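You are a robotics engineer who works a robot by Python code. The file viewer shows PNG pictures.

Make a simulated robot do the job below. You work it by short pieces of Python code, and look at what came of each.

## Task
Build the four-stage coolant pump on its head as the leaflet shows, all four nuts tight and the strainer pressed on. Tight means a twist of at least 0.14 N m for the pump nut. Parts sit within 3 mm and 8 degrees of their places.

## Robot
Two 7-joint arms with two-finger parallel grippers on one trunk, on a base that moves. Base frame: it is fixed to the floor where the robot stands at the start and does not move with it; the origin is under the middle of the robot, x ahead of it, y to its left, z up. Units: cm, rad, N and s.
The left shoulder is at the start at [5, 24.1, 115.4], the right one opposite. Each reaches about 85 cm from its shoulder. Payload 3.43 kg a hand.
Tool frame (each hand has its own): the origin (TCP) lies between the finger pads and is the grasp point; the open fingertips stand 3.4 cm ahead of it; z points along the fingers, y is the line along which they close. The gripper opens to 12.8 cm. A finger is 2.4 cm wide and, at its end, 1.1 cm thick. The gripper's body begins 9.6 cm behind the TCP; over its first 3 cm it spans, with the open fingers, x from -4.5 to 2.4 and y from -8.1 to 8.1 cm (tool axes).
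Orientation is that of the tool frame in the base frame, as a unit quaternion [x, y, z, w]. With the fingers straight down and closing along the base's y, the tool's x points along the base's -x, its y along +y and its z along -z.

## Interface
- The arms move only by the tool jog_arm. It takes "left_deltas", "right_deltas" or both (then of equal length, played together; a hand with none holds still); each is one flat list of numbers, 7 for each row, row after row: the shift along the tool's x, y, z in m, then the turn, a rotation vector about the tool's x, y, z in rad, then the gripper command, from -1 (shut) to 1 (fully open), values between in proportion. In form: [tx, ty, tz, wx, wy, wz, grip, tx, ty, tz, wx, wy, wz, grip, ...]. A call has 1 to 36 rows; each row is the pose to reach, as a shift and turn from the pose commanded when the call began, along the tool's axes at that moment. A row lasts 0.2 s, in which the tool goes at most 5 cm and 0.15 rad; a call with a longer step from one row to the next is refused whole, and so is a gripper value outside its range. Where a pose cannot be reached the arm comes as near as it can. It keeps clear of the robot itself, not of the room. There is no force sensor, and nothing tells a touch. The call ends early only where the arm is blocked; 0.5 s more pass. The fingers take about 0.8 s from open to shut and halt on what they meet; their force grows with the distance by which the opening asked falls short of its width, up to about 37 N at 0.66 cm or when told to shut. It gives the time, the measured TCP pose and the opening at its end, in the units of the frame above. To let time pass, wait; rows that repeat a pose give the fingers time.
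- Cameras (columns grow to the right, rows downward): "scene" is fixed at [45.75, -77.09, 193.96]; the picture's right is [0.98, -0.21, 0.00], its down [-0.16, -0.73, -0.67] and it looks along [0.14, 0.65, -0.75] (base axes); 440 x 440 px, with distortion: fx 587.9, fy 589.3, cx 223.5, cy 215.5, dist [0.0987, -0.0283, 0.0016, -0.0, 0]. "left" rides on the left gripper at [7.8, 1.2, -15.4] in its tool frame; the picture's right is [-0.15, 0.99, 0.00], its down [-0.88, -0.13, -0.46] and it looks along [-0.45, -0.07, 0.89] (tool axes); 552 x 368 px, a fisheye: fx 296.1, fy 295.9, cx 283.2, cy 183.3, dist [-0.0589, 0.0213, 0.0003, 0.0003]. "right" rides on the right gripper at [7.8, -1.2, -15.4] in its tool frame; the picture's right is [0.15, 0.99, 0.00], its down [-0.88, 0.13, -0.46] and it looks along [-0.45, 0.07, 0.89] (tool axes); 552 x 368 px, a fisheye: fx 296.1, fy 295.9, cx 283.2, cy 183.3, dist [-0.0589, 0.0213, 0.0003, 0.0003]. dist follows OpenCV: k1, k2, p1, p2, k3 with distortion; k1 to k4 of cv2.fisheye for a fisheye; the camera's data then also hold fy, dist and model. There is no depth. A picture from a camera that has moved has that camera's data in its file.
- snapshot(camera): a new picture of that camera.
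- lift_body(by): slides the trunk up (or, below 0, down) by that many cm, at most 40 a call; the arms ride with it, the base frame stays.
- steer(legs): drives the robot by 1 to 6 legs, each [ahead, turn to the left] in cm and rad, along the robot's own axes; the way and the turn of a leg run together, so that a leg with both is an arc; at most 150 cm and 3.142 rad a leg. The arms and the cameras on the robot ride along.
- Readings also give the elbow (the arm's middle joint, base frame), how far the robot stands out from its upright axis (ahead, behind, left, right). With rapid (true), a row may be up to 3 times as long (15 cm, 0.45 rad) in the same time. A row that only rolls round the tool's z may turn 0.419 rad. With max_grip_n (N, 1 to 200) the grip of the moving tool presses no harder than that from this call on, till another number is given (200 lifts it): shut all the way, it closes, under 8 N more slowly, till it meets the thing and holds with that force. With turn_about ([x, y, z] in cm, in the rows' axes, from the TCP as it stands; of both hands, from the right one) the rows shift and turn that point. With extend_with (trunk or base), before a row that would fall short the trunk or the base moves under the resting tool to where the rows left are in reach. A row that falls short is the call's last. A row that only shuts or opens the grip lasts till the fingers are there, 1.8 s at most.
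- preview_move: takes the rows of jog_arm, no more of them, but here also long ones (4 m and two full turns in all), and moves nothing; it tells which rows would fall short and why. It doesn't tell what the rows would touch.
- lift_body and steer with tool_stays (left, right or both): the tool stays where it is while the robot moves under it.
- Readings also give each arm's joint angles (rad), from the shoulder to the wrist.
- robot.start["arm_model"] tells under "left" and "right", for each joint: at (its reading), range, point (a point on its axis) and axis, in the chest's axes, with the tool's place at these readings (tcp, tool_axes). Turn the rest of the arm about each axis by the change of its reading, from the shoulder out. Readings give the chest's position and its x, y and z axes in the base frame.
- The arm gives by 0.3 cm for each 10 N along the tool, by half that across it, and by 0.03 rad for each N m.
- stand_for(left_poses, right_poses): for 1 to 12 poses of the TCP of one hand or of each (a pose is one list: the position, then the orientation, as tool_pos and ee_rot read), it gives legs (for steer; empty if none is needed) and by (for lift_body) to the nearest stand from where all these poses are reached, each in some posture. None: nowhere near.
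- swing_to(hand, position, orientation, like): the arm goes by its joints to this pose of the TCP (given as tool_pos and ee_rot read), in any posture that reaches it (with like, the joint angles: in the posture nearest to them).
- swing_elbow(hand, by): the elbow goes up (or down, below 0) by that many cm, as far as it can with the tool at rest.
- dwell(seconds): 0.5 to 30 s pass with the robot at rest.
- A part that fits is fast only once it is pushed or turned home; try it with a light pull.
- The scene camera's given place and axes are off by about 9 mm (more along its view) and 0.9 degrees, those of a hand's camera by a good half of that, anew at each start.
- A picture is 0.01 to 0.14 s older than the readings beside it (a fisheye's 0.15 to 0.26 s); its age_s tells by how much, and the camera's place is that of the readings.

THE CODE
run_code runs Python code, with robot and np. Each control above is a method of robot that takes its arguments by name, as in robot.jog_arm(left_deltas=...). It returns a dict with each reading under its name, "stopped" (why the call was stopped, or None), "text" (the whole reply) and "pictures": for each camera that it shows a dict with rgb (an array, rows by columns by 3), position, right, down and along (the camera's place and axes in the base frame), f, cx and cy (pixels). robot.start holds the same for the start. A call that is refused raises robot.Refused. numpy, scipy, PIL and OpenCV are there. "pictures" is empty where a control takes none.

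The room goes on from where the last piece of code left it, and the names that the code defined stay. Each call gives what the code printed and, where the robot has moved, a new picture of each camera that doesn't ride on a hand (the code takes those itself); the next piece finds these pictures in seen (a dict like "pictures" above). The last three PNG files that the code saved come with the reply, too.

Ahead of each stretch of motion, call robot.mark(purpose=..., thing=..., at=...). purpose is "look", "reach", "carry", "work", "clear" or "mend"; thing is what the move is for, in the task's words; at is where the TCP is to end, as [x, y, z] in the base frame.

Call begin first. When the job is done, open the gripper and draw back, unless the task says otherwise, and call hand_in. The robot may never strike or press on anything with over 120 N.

Request:
begin()

```text
The code runs in /workdir/runs/start0.
t: 0.0
left_tool_pos: [42.91, 31.1, 113.65]
left_ee_rot: [-0.001, 1.0, 0.001, 0.0]
left_opening: 12.82
left_joint angles: [-0.504, 2.316, 0.789, 1.651, 2.217, -1.639, 0.572]
left_elbow: [16.9, 45.6, 134.47]
right_tool_pos: [43.71, -5.61, 123.09]
right_ee_rot: [0.001, 1.0, 0.0, 0.0]
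right_opening: 12.78
right_joint angles: [2.178, 0.211, -1.443, 1.166, 2.059, -2.011, 1.105]
right_elbow: [30.01, -28.73, 133.12]
trunk travel left (down, up): [-32.5, 7.6]
robot x, y, heading: [-0.13, 0.16, -0.003]
stands out: [48.3, 28.0, 53.4, 35.3]
chest position: [-0.0, -0.05, 115.4]
chest axes: [[1.0, 0.0, 0.0], [0.0, 1.0, 0.0], [0.0, 0.0, 1.0]]
at 0 s; pictures: scene
```

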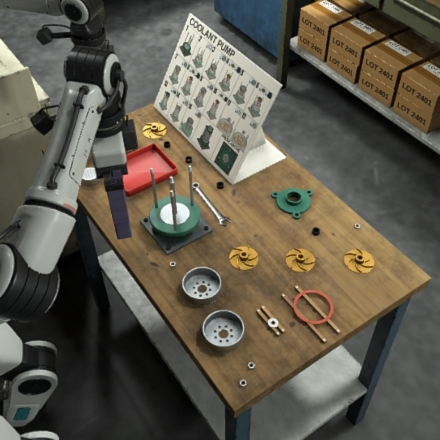

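```python
from PIL import Image
import json
print(robot.start.keys())
print(json.dumps(robot.start['arm_model'],default=str))
P={}
for c in ['scene','left','right']:
    r=robot.snapshot(camera=c)
    p=r['pictures'][c]; P[c]=p
    print(c,{k:v for k,v in p.items() if k!='rgb'})
    im=Image.fromarray(p['rgb']); im=im.resize((im.width*2,im.height*2),Image.LANCZOS); im.save(f'{c}.png')
print(r['text'])
```

```text
dict_keys(['stopped', 'text', 't', 'left_tool_pos', 'left_ee_rot', 'left_opening', 'left_joint angles', 'left_elbow', 'right_tool_pos', 'right_ee_rot', 'right_opening', 'right_joint angles', 'right_elbow', 'trunk travel left (down, up)', 'robot x, y, heading', 'stands out', 'chest position', 'chest axes', 'pictures', 'arm_model'])
{"left": {"at": [-0.5044, 2.3157, 0.78924, 1.65178, 2.21692, -1.63852, 0.57212], "range": [[-1.15192, 2.96706], [-0.40143, 2.56563], [-2.56563, 2.56563], [0.03491, 2.51327], [-2.86234, 2.86234], [-2.00713, 2.00713], [-3.00197, 3.00197]], "point": [[5.0, 17.68, 0.0], [5.0, 24.12, 0.0], [8.05, 30.95, 5.52], [16.89, 45.94, 18.63], [25.75, 42.16, 20.48], [42.87, 31.16, 21.87], [42.88, 31.16, 16.37]], "axis": [[0.0, -1.0, 0.0], [0.8755, 0.0, -0.4833], [-0.3276, -0.7352, -0.5934], [0.3712, 0.4775, -0.7964], [-0.8395, 0.539, -0.0681], [-0.5403, -0.8415, -0.0003], [-0.0005, 0.0, 1.0]], "slides": [false, false, false, false, false, false, false], "tcp": [42.88, 31.16, -1.73], "tool_axes": [[-1.0, -0.0013, -0.0005], [-0.0013, 1.0, 0.0], [0.0005, 0.0, -1.0]]}, "right": {"at": [2.17817, 0.21153, -1.44321, 1.16571, 2.05949, -2.0101, 1.10462], "range": [[-1.15192, 2.96706], [-0.40143, 2.56563], [-2.56563, 2.56563], [0.03491, 2.51327], [-2.86234, 2.86234], [-2.00713, 2.00713], [-3.00197, 3.00197]], "point": [[5.0, -17.67, 0.0], [5.0, -24.11, 0.0], [12.47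, -26.07, 5.19], [30.08, -28.68, 17.75], [35.39, -22.07, 22.68], [43.69, -5.58, 31.35], [43.69, -5.58, 25.85]], "axis": [[0.0, -1.0, 0.0], [0.5707, 0.0, -0.8211], [0.8028, -0.21, 0.558], [-0.588, -0.1245, 0.7992], [0.4068, 0.8085, 0.4253], [0.8933, -0.4495, -0.0001], [-0.0001, 0.0001, -1.0]], "slides": [false, false, false, false, false, false, false], "tcp": [43.69, -5.58, 7.75], "tool_axes": [[-1.0, 0.0, 0.0001], [0.0, 1.0, 0.0001], [-0.0001, 0.0001, -1.0]]}}
scene {'position': array([ 45.75, -77.09, 193.96]), 'right': array([ 0.9773, -0.212 ,  0.    ]), 'down': array([-0.1582, -0.7291, -0.6659]), 'along': array([ 0.1412,  0.6507, -0.7461]), 'f': 587.9, 'cx': 223.5, 'cy': 215.5, 'fy': 589.3, 'dist': array([ 0.0987, -0.0283,  0.0016, -0.    ,  0.    ]), 'model': 'radial', 'age_s': 0.05}
left {'position': array([ 35.28,  32.17, 128.92]), 'right': array([1.435e-01, 9.896e-01, 6.000e-04]), 'down': array([ 0.881 , -0.128 ,  0.4555]), 'along': array([ 0.4508, -0.0648, -0.8902]), 'f': 296.1, 'cx': 283.2, 'cy': 183.3, 'fy': 295.9, 'dist': array([-0.0589,  0.0213,  0.0003,  0.0003]), 'model': 'fisheye', 'age_s': 0.224}
right {'position': array([ 35.84,  -6.77, 138.5 ]), 'right': array([-0.147 ,  0.9891, -0.0011]), 'down': array([0.8803, 0.1314, 0.4558]), 'along': array([ 0.451 ,  0.0661, -0.8901]), 'f': 296.1, 'cx': 283.2, 'cy': 183.3, 'fy': 295.9, 'dist': array([-0.0589,  0.0213,  0.0003,  0.0003]), 'model': 'fisheye', 'age_s': 0.206}
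taken
at 0 s; pictures: scene.png, left.png, right.png
```

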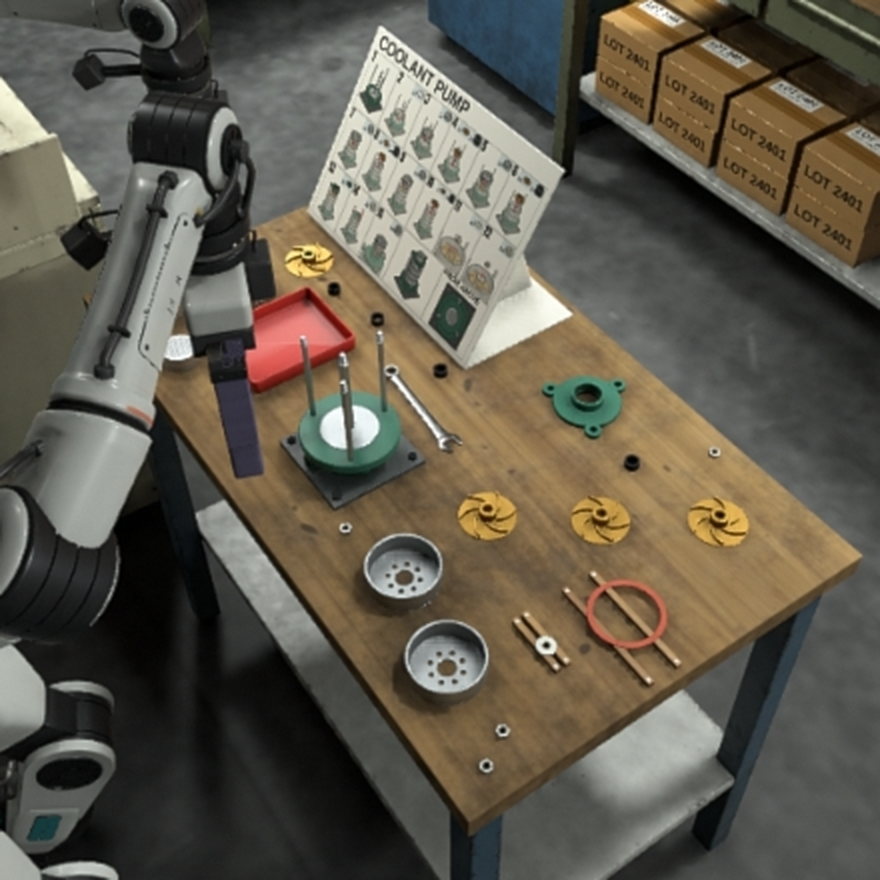

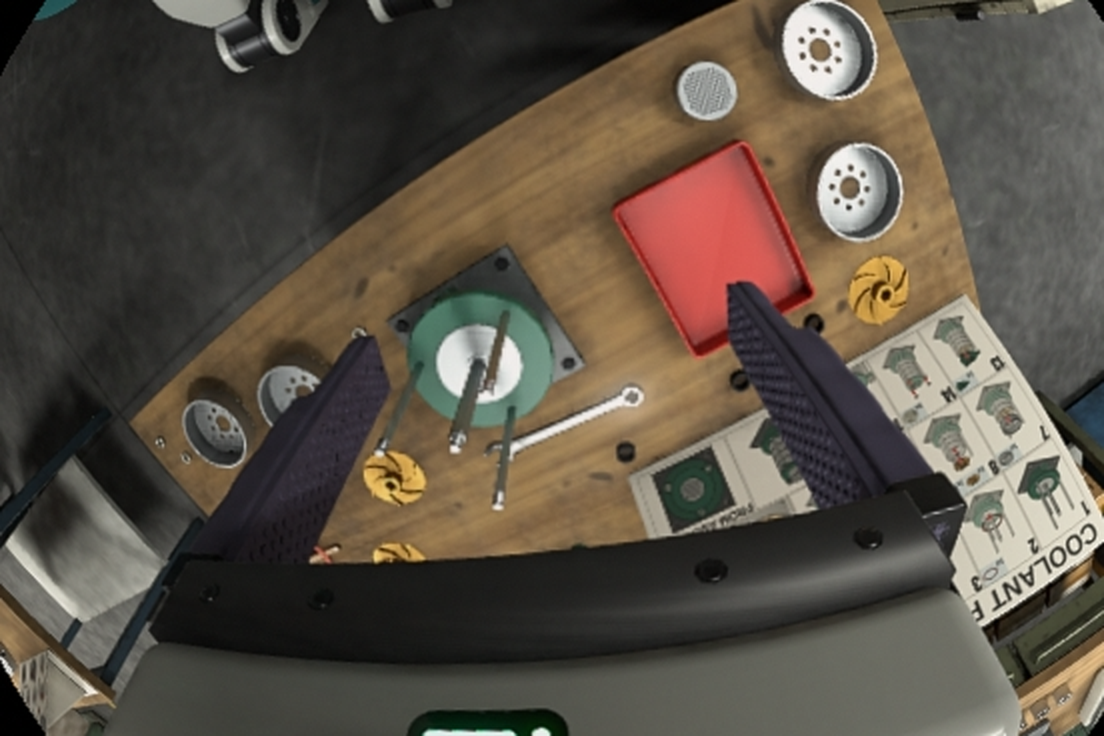

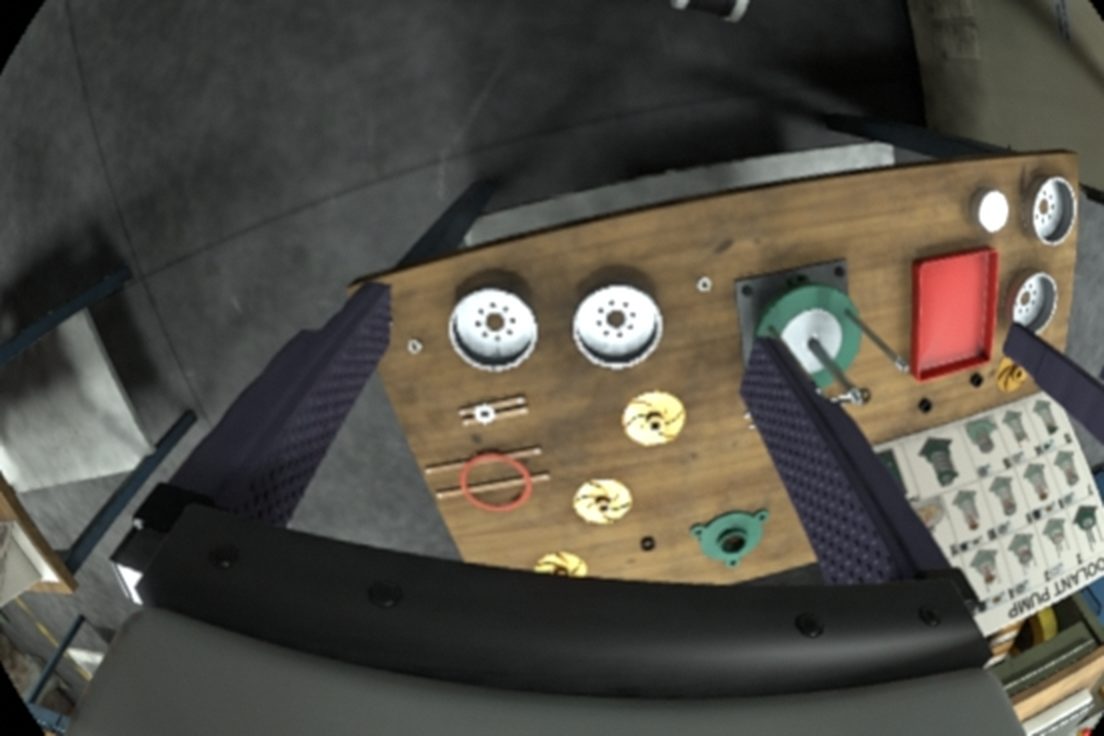

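```python
import cv2
from scipy.spatial.transform import Rotation as Rot
from scipy.optimize import least_squares
def Kmat(p): return np.array([[p['f'],0,p['cx']],[0,p['fy'],p['cy']],[0,0,1.]])
def Rcam(p):
    R=np.array([p['right'],p['down'],p['along']],float).T
    u,s,vt=np.linalg.svd(R); return u@vt
def ray(p,uv):
    uv=np.array(uv,float).reshape(-1,1,2)
    if p['model']=='fisheye': n=cv2.fisheye.undistortPoints(uv,Kmat(p),np.array(p['dist'],float))
    else: n=cv2.undistortPoints(uv,Kmat(p),np.array(p['dist'],float))
    n=n.reshape(-1,2); d=np.c_[n,np.ones(len(n))]@Rcam(p).T
    return d/np.linalg.norm(d,axis=1)[:,None]
def proj(p,X):
    X=np.array(X,float).reshape(-1,3); c=(X-np.array(p['position']))@Rcam(p)
    d=np.array(p['dist'],float)
    if p['model']=='fisheye':
        r=np.hypot(c[:,0],c[:,1]); th=np.arctan2(r,c[:,2]); thd=th*(1+d[0]*th**2+d[1]*th**4+d[2]*th**6+d[3]*th**8)
        s=thd/np.maximum(r,1e-9); x=c[:,0]*s; y=c[:,1]*s
    else:
        x0=c[:,0]/c[:,2]; y0=c[:,1]/c[:,2]; r2=x0**2+y0**2; k=1+d[0]*r2+d[1]*r2**2+d[4]*r2**3
        x=x0*k+2*d[2]*x0*y0+d[3]*(r2+2*x0**2); y=y0*k+d[2]*(r2+2*y0**2)+2*d[3]*x0*y0
    return np.c_[p['f']*x+p['cx'],p['fy']*y+p['cy']]
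def onz(p,uv,z):
    d=ray(p,uv); o=np.array(p['position'],float); t=(z-o[2])/d[:,2]; return (o+d*t[:,None]).squeeze()
def tri(obs):
    A=np.zeros((3,3)); b=np.zeros(3)
    for p,uv in obs:
        d=ray(p,uv)[0]; M=np.eye(3)-np.outer(d,d); A+=M; b+=M@np.array(p['position'],float)
    X=np.linalg.solve(A,b)
    return X,[np.round(proj(p,X)[0]-np.array(uv),1) for p,uv in obs]
def h(u,v,s=2): return ((u+.5)/s-.5,(v+.5)/s-.5)
def crop(p,x0,y0,x1,y1,s,name,grid=True):
    im=p['rgb'][y0:y1,x0:x1]
    im=cv2.resize(im,None,fx=s,fy=s,interpolation=cv2.INTER_CUBIC).copy()
    if grid:
        st=10 if (x1-x0)<130 else 20
        for x in range((x0//st+1)*st,x1,st):
            X=int((x-x0+.5)*s); cv2.line(im,(X,0),(X,8),(255,255,0),1); cv2.putText(im,str(x),(X-12,20),0,.4,(255,255,0),1)
        for y in range((y0//st+1)*st,y1,st):
            Y=int((y-y0+.5)*s); cv2.line(im,(0,Y),(8,Y),(255,255,0),1); cv2.putText(im,str(y),(10,Y+4),0,.4,(255,255,0),1)
    Image.fromarray(im).save(name)
np.set_printoptions(precision=2,suppress=True,linewidth=160)
S,L,R_=P['scene'],P['left'],P['right']
for n,o in {'nutA':[(S,h(346,528)),(L,h(359,333)),(R_,h(704,284))],
 'imp1':[(S,h(487,510)),(L,h(391,485)),(R_,h(655,425))],
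 'spacer':[(S,h(377,319)),(L,h(740,380)),(R_,h(925,406))],
 'spacer2':[(S,h(334,289)),(L,h(813,323)),(R_,h(976,381))],
 'shaft':[(S,h(343,356)),(L,h(456,447)),(R_,h(862,397))],
 'washer':[(S,h(546,645)),(R_,h(485,413))],
 'corner':[(S,h(471,824)),(L,h(131,417)),(R_,h(349,287))]}.items():
    print(n,*tri(o))
crop(S,145,5,290,190,6,'a.png',False)
im=cv2.resize(L['rgb'][140:320,300:552][::-1,::-1],None,fx=5,fy=5,interpolation=cv2.INTER_CUBIC);Image.fromarray(im).save('b.png')
```

```text
nutA [52.87  9.92 80.6 ] [array([ 3.2, -3. ]), array([-0.7, -2.6]), array([-1.5, -2.3])]
imp1 [69.87  8.23 81.73] [array([ 2.8, -3.2]), array([-1.2, -1.8]), array([-0.8, -2.5])]
spacer [62.54 44.25 81.89] [array([ 2. , -2.8]), array([-1.6, -0.8]), array([-0.3, -2.6])]
spacer2 [57.57 51.42 82.2 ] [array([ 1.9, -2.8]), array([-1.5, -0.4]), array([-0.4, -2.8])]
shaft [55.21 21.87 97.8 ] [array([ 2. , -3.5]), array([-1.6, -3.5]), array([-1.9, -2. ])]
washer [ 71.61 -11.2   80.97] [array([ 1.7, -2.2]), array([-1. , -2.5])]
corner [ 59.36 -28.25  78.77] [array([ 2.9, -2.2]), array([-0.3, -1.3]), array([-0.8, -1.5])]
at 0 s; pictures: a.png, b.png
```

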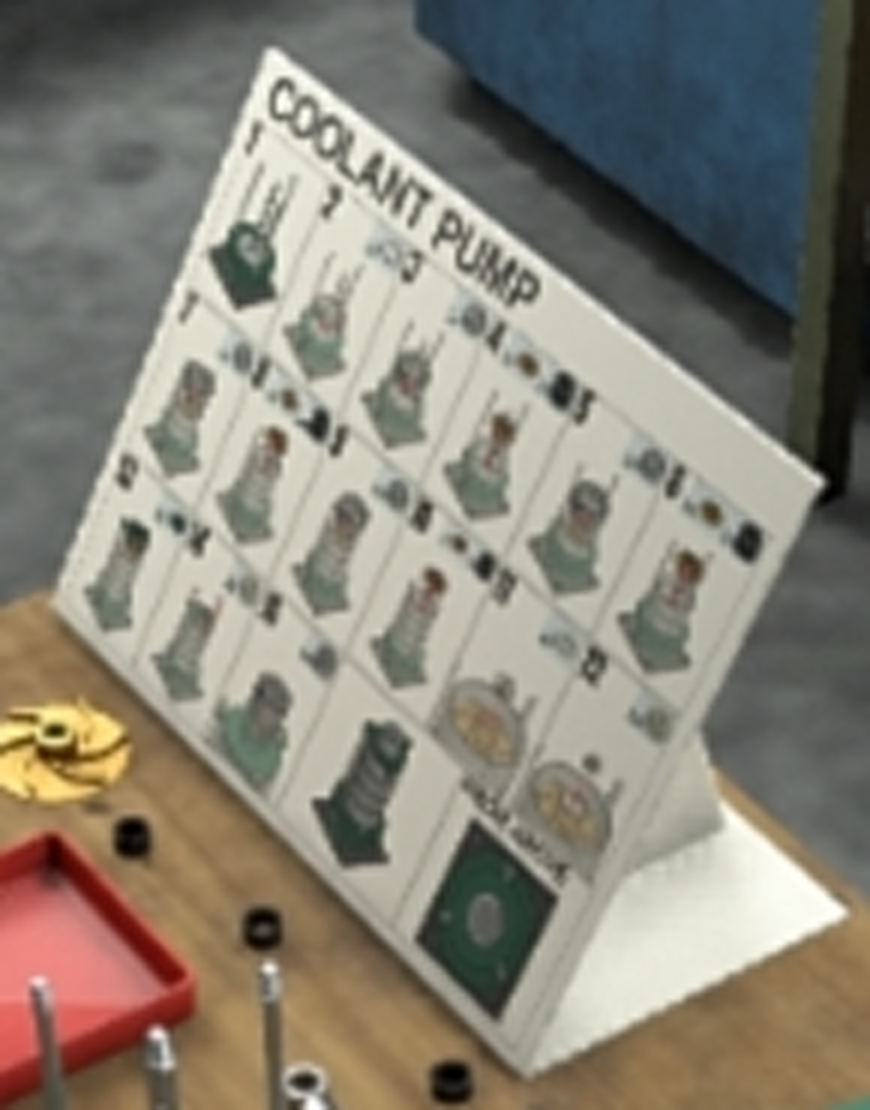

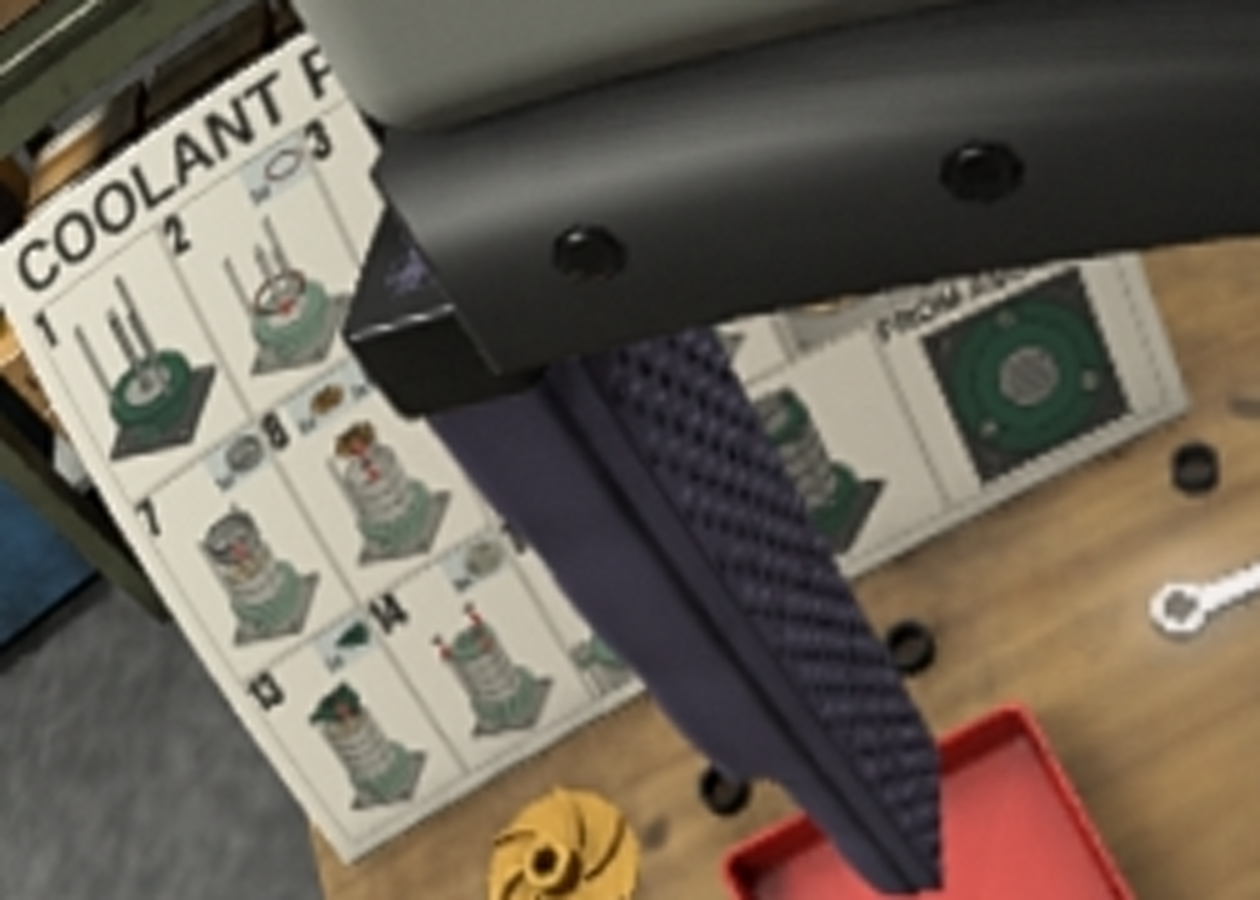

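```python
def ortho(p,z,x0,x1,y0,y1,s,name=None,grid=5,marks=()):
    # picture up = +x, left = +y ; s px per cm
    xs=x1-(np.arange(int((x1-x0)*s))+.5)/s; ys=y1-(np.arange(int((y1-y0)*s))+.5)/s
    X,Y=np.meshgrid(xs,ys,indexing='ij')
    uv=proj(p,np.c_[X.ravel(),Y.ravel(),np.full(X.size,z)]).reshape(X.shape+(2,)).astype(np.float32)
    im=cv2.remap(p['rgb'],uv[...,0],uv[...,1],cv2.INTER_CUBIC)
    if grid:
        for x in np.arange(np.ceil(x0/grid)*grid,x1,grid):
            r=int((x1-x)*s); cv2.line(im,(0,r),(10,r),(255,255,0),1); cv2.putText(im,f'{x:g}',(12,r+4),0,.4,(255,255,0),1)
            for y in np.arange(np.ceil(y0/grid)*grid,y1,grid): cv2.circle(im,(int((y1-y)*s),r),1,(0,255,255),-1)
        for y in np.arange(np.ceil(y0/grid)*grid,y1,grid):
            c=int((y1-y)*s); cv2.line(im,(c,0),(c,10),(255,255,0),1); cv2.putText(im,f'{y:g}',(c-10,22),0,.4,(255,255,0),1)
    for m in marks:
        c=(int(round(((y1-m[1])*s-.5)*16)),int(round(((x1-m[0])*s-.5)*16)))
        cv2.circle(im,c,int(m[2]*s*16) if len(m)>2 else 32,(255,0,255),1,cv2.LINE_AA,4)
    if name: Image.fromarray(im).save(name)
    return im
ortho(S,80.5,25,115,-35,80,10,'a.png');ortho(L,80.5,25,115,-35,80,10,'b.png');ortho(R_,80.5,25,115,-35,80,10,'c.png')
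for n,o in {'lf_bl':[(S,h(308,211)),(L,h(967,295)),(R_,h(1047,391))],'lf_br':[(S,h(466,364)),(L,h(631,474))],'lf_tl':[(S,h(381,26)),(L,h(1103,530))]}.items(): print(n,*tri(o))
```

```text
lf_bl [56.6  69.35 82.3 ] [array([ 2.7, -1.8]), array([-2.7,  0.3]), array([ 1.8, -3.1])]
lf_br [72.44 33.29 80.84] [array([ 0.6, -0.8]), array([-0.7, -1.1])]
lf_tl [ 69.22  74.79 106.81] [array([0.3, 2. ]), array([2.2, 1.1])]
at 0 s; pictures: a.png, b.png, c.png
```

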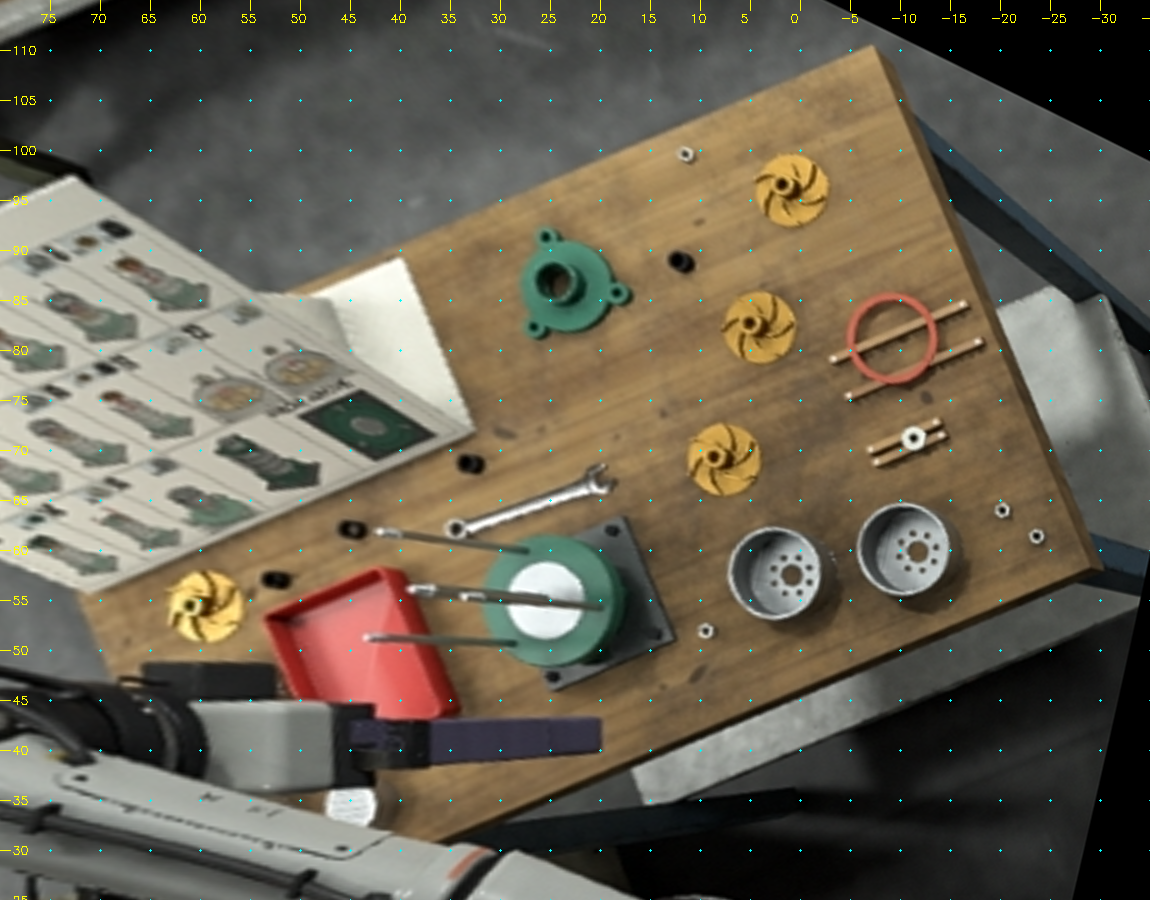

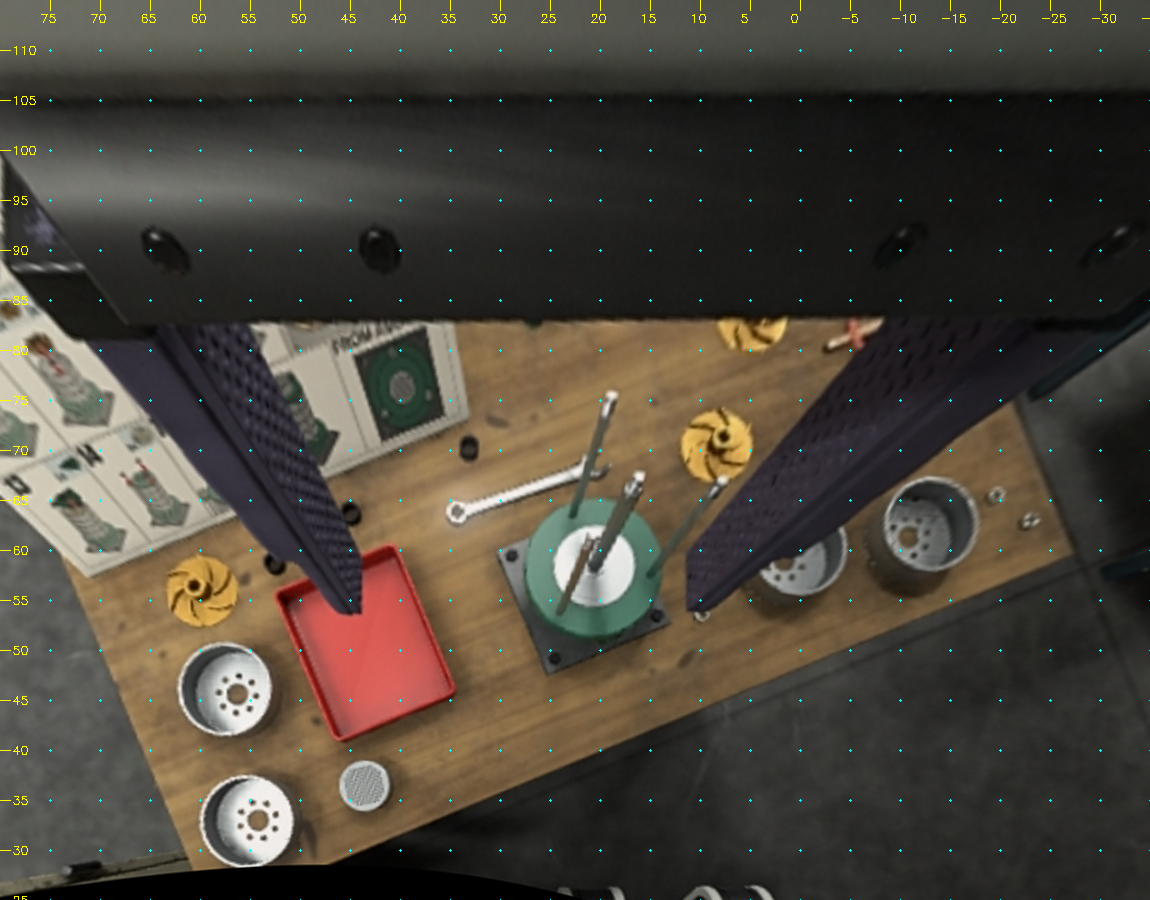

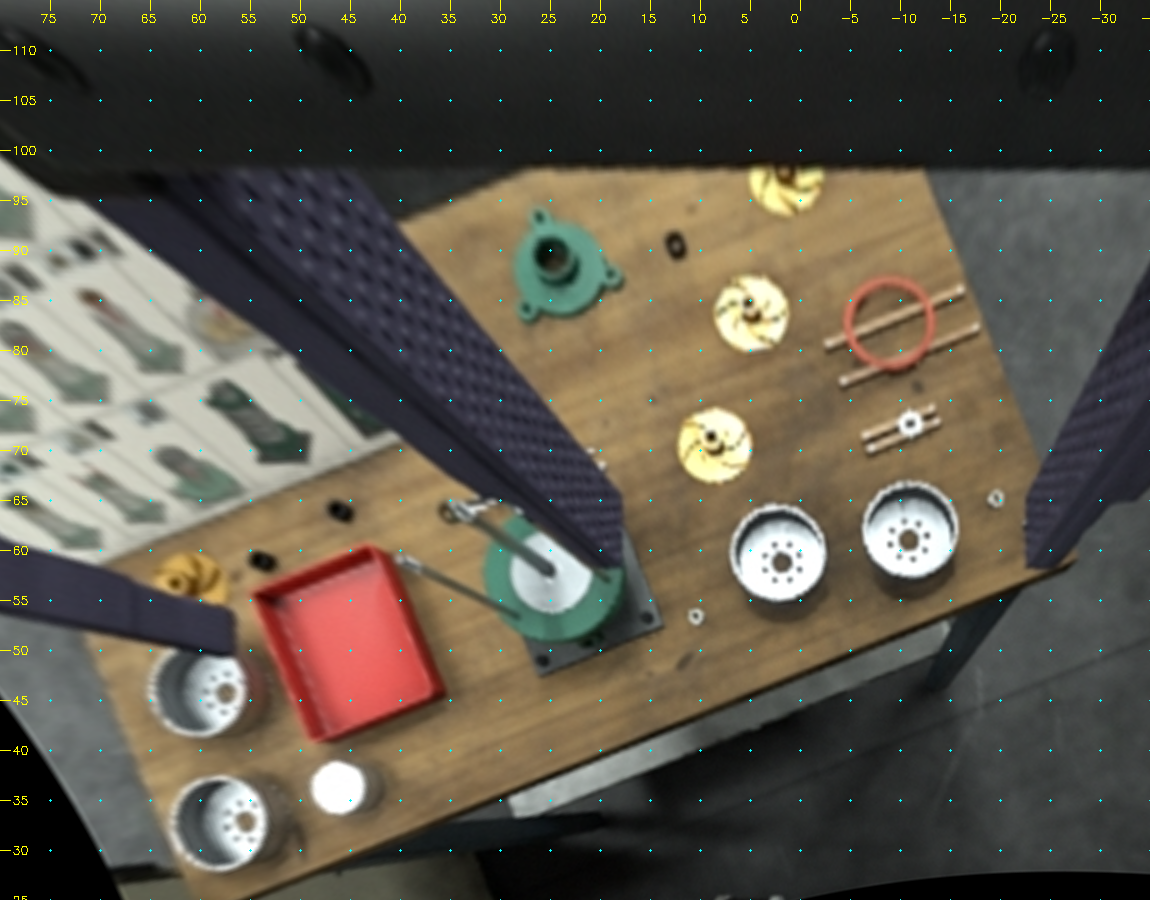

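```python
print(onz(R_,[h(915,0),h(925,125),h(1100,200)],0))
print(onz(S,[h(0,560),h(150,505)],0))
print('base', onz(R_,[h(672,5),h(745,5),h(735,18)],8), onz(L,[h(222,30),h(240,70),h(300,50),h(375,20),h(450,5)],8))
for z in (0,8,16):print(onz(S,[h(60,868),h(115,872),h(110,690),h(60,685)],z))
print('table corners',onz(S,[h(471,822),h(860,557),h(308,208)],80.3))
def Rdown(yaw,tilt=0):
    # yaw: direction (base) in which the camera looks; tilt: fingers lean toward that direction
    R0=np.array([[-1,0,0],[0,1,0],[0,0,-1.]])
    return Rot.from_euler('z',yaw).as_matrix()@Rot.from_euler('y',-tilt).as_matrix()@R0
def Q(R): return [float(v) for v in Rot.from_matrix(R).as_quat()]
def PP(p,R): return [float(v) for v in p]+Q(R)
a=0.36
for nm,p,t in [('nutfar',(100,11,84),0),('nutfar',(100,11,84),.5),('nutfar',(100,11,84),.8),('impfar',(96,1,85),0),('impfar',(96,1,85),.5),('spacer',(89,12,84),0),('imp',(83,4.5,85),0),('cover',(87,23,85),0)]:
    try: print(nm,t,robot.stand_for(right_poses=[PP(p,Rdown(a,t))])['text'])
    except Exception as e: print(nm,e)
```

```text
[[-12.4   76.58   0.  ]
 [ 20.9   86.53   0.  ]
 [ 16.89 171.87   0.  ]]
[[-11.75  77.63   0.  ]
 [ 17.61  85.25   0.  ]]
base [[11.95 12.41  8.  ]
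 [ 7.65 28.49  8.  ]
 [11.45 26.7   8.  ]] [[  1.16 -41.08   8.  ]
 [ 12.56 -37.92   8.  ]
 [ 13.16 -22.02   8.  ]
 [ 11.73  -4.08   8.  ]
 [ 12.59  11.91   8.  ]]
[[ 0.36 12.39  0.  ]
 [ 9.01  9.68  0.  ]
 [ 8.7  43.42  0.  ]
 [-0.09 46.5   0.  ]]
[[ 2.24  8.7   8.  ]
 [10.53  6.1   8.  ]
 [10.23 38.45  8.  ]
 [ 1.8  41.4   8.  ]]
[[ 4.11  5.01 16.  ]
 [12.05  2.52 16.  ]
 [11.76 33.48 16.  ]
 [ 3.69 36.31 16.  ]]
table corners [[ 58.56 -29.01  80.3 ]
 [110.26  -7.33  80.3 ]
 [ 55.94  71.98  80.3 ]]
nutfar 0 legs: [[0.0, 0.412], [130.98, 0.0], [0.0, -0.412]]
by: 0.0
nutfar 0.5 legs: [[0.0, -0.321], [23.72, 0.0], [0.0, 1.368]]
by: -10.0
nutfar 0.8 legs: [[0.0, 0.464], [16.77, 0.0], [0.0, 0.583]]
by: 0.0
impfar 0 legs: [[0.0, -0.321], [23.72, 0.0], [0.0, 1.892]]
by: 0.0
impfar 0.5 legs: [[15.0, 0.0], [0.0, 1.047]]
by: 0.0
spacer 0 legs: [[0.0, -0.321], [23.72, 0.0], [0.0, 1.892]]
by: 0.0
imp 0 legs: [[15.0, 0.0], [0.0, 1.047]]
by: 0.0
cover 0 legs: [[0.0, 0.785], [21.21, 0.0], [0.0, 0.785]]
by: 0.0
at 0 s; pictures: scene
```

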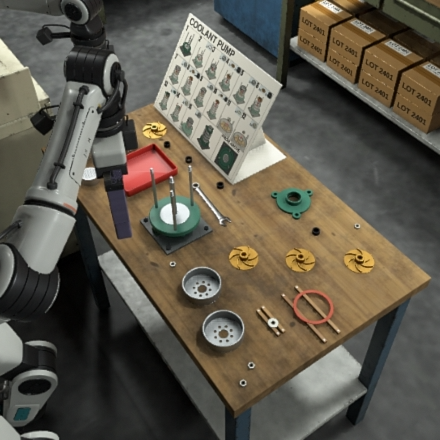

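```python
crop(S,0,220,160,440,4,'a.png');crop(L,40,0,300,80,4,'b.png');crop(R_,300,0,552,100,4,'c.png')
AM=robot.start['arm_model']
def fk(side,q,full=False):
    m=AM[side]; T=np.eye(4); pts=[]; axs=[]
    for i in range(7):
        a=np.array(m['axis'][i]); a/=np.linalg.norm(a); p=np.array(m['point'][i])
        pts.append(T[:3,:3]@p+T[:3,3]); axs.append(T[:3,:3]@a)
        Ri=Rot.from_rotvec(a*(q[i]-m['at'][i])).as_matrix(); Ti=np.eye(4); Ti[:3,:3]=Ri; Ti[:3,3]=p-Ri@p
        T=T@Ti
    pos=T[:3,:3]@np.array(m['tcp'])+T[:3,3]; R=T[:3,:3]@np.array(m['tool_axes']).T
    return (pos,R,np.array(pts),np.array(axs)) if full else (pos,R)
def ik(side,p,R,q0,iters=80,center=0.0):
    lo,hi=np.array(AM[side]['range']).T; q=np.clip(np.array(q0,float),lo,hi)
    for it in range(iters):
        pos,Rc,pts,axs=fk(side,q,True)
        e=np.r_[(p-pos)/30,Rot.from_matrix(R@Rc.T).as_rotvec()]
        if np.linalg.norm(e)<2e-4: break
        J=np.r_[np.cross(axs,pos-pts).T/30,axs.T]
        W=np.ones(7)
        for _ in range(3):
            Jw=J*W; dq=W*(Jw.T@np.linalg.solve(Jw@Jw.T+1e-3*np.eye(6),e))
            bad=((q>=hi-1e-6)&(dq>0))|((q<=lo+1e-6)&(dq<0))
            if not bad.any(): break
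            W[bad]=0
        n=np.abs(dq).max(); q=np.clip(q+dq*min(1,.3/max(n,1e-9)),lo,hi)
    return q,np.linalg.norm(e[:3])*30,np.linalg.norm(e[3:])
for s in ('left','right'):
    pos,R,pts,axs=fk(s,AM[s]['at'],True); print(np.linalg.norm(pts[3]-pts[1]),np.linalg.norm(pts[5]-pts[3]))
    q=np.array(AM[s]['at']); 
    for e in (0.035,.2,.4,.6,2.5):
        q[3]=e; pts=fk(s,q,True)[2]; print(e,np.linalg.norm(pts[5]-pts[1]))
TH=0.398
def uv2(u,v,z=0): return np.array([np.cos(TH)*u-np.sin(TH)*v,np.sin(TH)*u+np.cos(TH)*v,z])
def xy2(p): return np.array([np.cos(TH)*p[0]+np.sin(TH)*p[1],-np.sin(TH)*p[0]+np.cos(TH)*p[1]]+list(p[2:]))
for u in (70,75,80,84,88,92):
    print(u,robot.stand_for(right_poses=[PP(uv2(u,-26,85),Rdown(TH))],left_poses=[PP(uv2(u,22,85),Rdown(TH))])['text'])
```

```text
31.057388814901998 30.065036171606376
0.035 61.051915816027076
0.2 61.086153279737864
0.4 60.57089895451121
0.6 59.45060609191855
2.5 23.049294665574855
31.063705509806777 30.06330154856582
0.035 61.056307254714135
0.2 61.09086306571554
0.4 60.575953866336896
0.6 59.45595830808502
2.5 23.054863200292456
70 legs: [[0.0, 0.785], [21.21, 0.0], [0.0, -0.524]]
by: 0.0
75 legs: [[0.0, 0.785], [21.21, 0.0], [0.0, -0.524]]
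by: 0.0
80 legs: None
by: None
84 legs: [[0.0, 0.412], [130.98, 0.0], [0.0, -0.15]]
by: 0.0
88 legs: [[0.0, 0.412], [130.98, 0.0], [0.0, -0.15]]
by: 0.0
92 legs: [[0.0, 0.412], [130.98, 0.0], [0.0, -0.15]]
by: 0.0
at 0 s; pictures: scene, a.png, b.png, c.png
```

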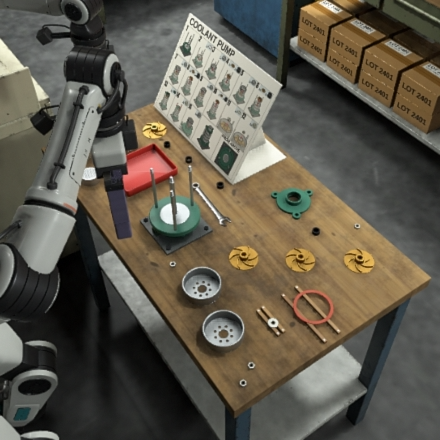

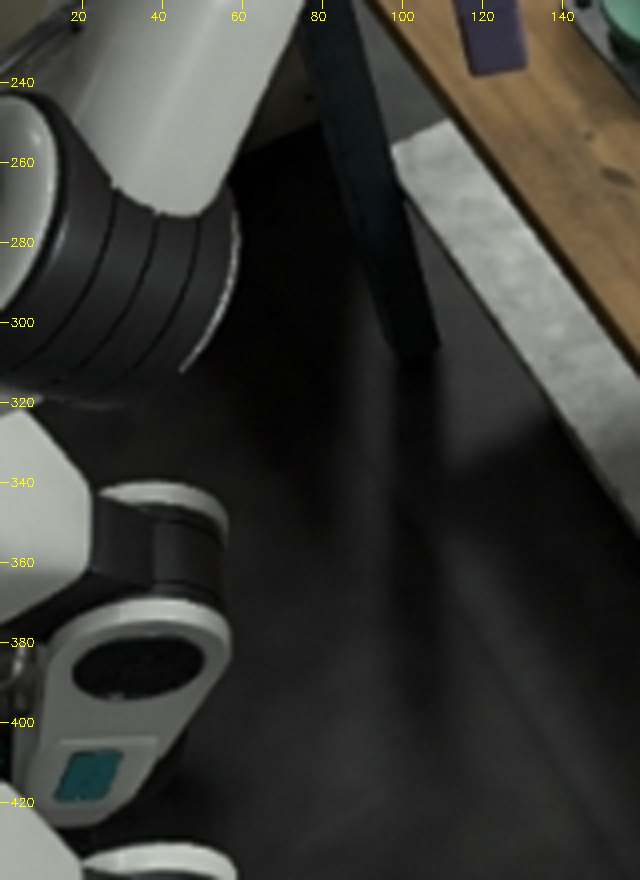

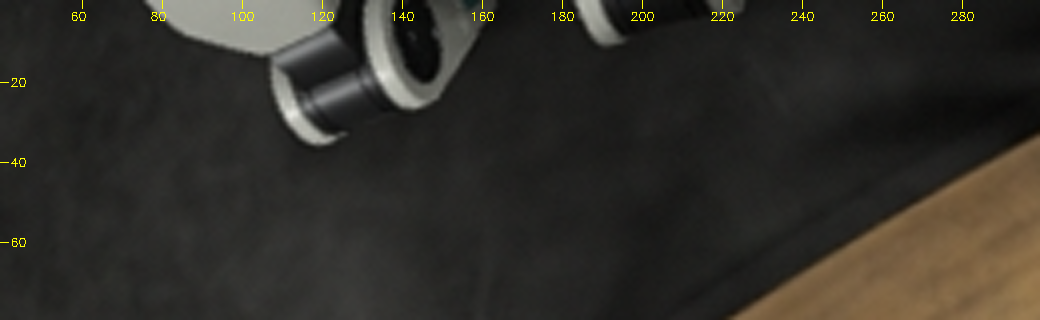

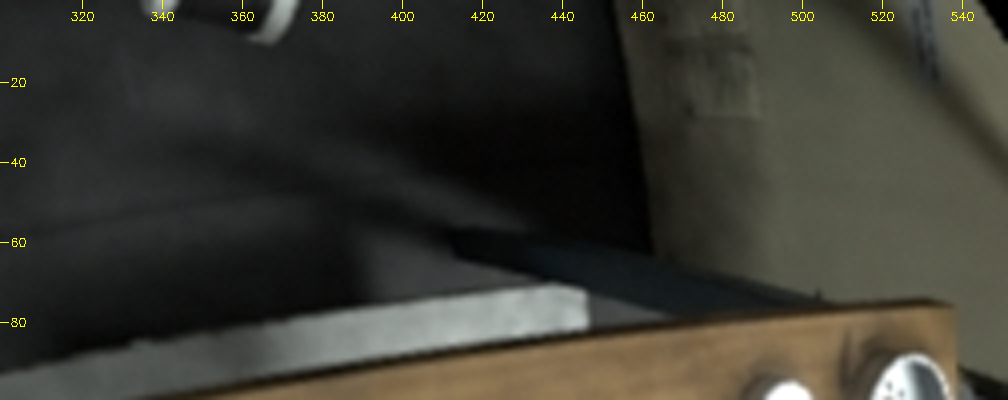

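```python
robot.mark(purpose='reach',thing='the pump head and its parts (square up to the bench)',at=[45,49,113.6])
r=robot.steer(legs=[[17.8,0.398]]); print(r['text'])
PICS=[dict(P['left'],side='left',tcp=np.array(robot.start['left_tool_pos']),q=robot.start['left_ee_rot']),dict(P['right'],side='right',tcp=np.array(robot.start['right_tool_pos']),q=robot.start['right_ee_rot'])]
ST=r
rs=robot.snapshot(camera='left'); print(rs.keys())
```

```text
t: 1.9
left_tool_pos: [44.58, 49.01, 113.55]
left_ee_rot: [-0.198, 0.98, -0.001, -0.001]
left_opening: 12.82
left_joint angles: [-0.504, 2.314, 0.789, 1.653, 2.217, -1.637, 0.572]
left_elbow: [14.88, 52.28, 134.13]
right_tool_pos: [59.56, 15.12, 123.09]
right_ee_rot: [-0.198, 0.98, 0.0, 0.0]
right_opening: 12.78
right_joint angles: [2.178, 0.213, -1.442, 1.169, 2.059, -2.009, 1.107]
right_elbow: [55.88, -11.26, 132.94]
trunk travel left (down, up): [-32.5, 7.6]
robot x, y, heading: [17.26, 3.46, 0.397]
stands out: [48.3, 28.0, 53.4, 35.3]
chest position: [17.07, 3.45, 115.42]
chest axes: [[0.922, 0.3871, -0.0003], [-0.3871, 0.922, -0.0003], [0.0002, 0.0003, 1.0]]
dict_keys(['stopped', 'text', 'taken', 'pictures'])
at 2 s; pictures: scene
```

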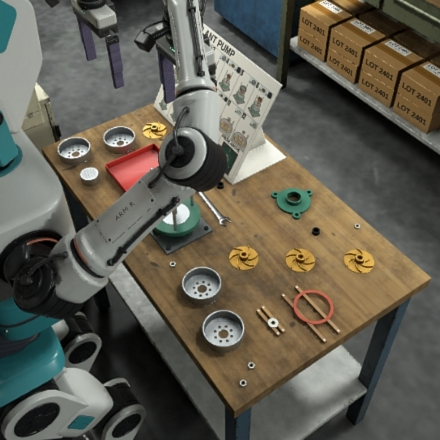

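```python
def tool(st,side): return np.array(st[side+'_tool_pos'],float),Rot.from_quat(st[side+'_ee_rot']).as_matrix()
def fkw(st,side):
    p,R=fk(side,st[side+'_joint angles']); C=np.array(st['chest axes']).T
    return np.array(st['chest position'])+C@p, C@R
print(rs['taken'])
print(repr(ST['left_tool_pos']),repr(ST['left_ee_rot']),repr(ST['left_joint angles']))
np.set_printoptions(precision=4)
for side in ('left','right'):
    for st,p in ((robot.start,P[side]),(ST,robot.snapshot(camera=side)['pictures'][side]),(ST,robot.snapshot(camera=side)['pictures'][side])):
        t,R=tool(st,side); print(side,R.T@(p['position']-t),(R.T@Rcam(p)).T.ravel(), fkw(st,side)[0]-t)
    P[side+'2']=p
    Image.fromarray(cv2.resize(p['rgb'],None,fx=2,fy=2,interpolation=cv2.INTER_CUBIC)).save(side+'.png')
np.set_printoptions(precision=2)
```

```text
[44.58, 49.01, 113.55] [-0.198, 0.98, -0.001, -0.001] [-0.504, 2.314, 0.789, 1.653, 2.217, -1.637, 0.572]
left [  7.6278   1.1158 -15.2678] [-0.1455  0.9894  0.0014 -0.8807 -0.1289 -0.4557 -0.4507 -0.0675  0.8901] [-0.0234  0.0253  0.0448]
left [  7.9332   1.0894 -15.2731] [-0.1461  0.9893 -0.0015 -0.8796 -0.1306 -0.4574 -0.4526 -0.0655  0.8893] [-0.0391 -0.2362  0.0945]
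left [  7.9332   1.0894 -15.2731] [-0.1461  0.9893 -0.0015 -0.8796 -0.1306 -0.4574 -0.4526 -0.0655  0.8893] [-0.0391 -0.2362  0.0945]
right [  7.8677  -1.1757 -15.41  ] [ 0.149   0.9888  0.0011 -0.8801  0.1331 -0.4558 -0.4509  0.067   0.8901] [-0.0344 -0.0198  0.0492]
right [  7.7933  -0.8294 -15.5   ] [ 0.1446  0.9895  0.0002 -0.881   0.1288 -0.4553 -0.4506  0.0657  0.8903] [-0.0708  0.09    0.0663]
right [  7.7933  -0.8294 -15.5   ] [ 0.1446  0.9895  0.0002 -0.881   0.1288 -0.4553 -0.4506  0.0657  0.8903] [-0.0708  0.09    0.0663]
at 2 s; pictures: left.png, right.png
```

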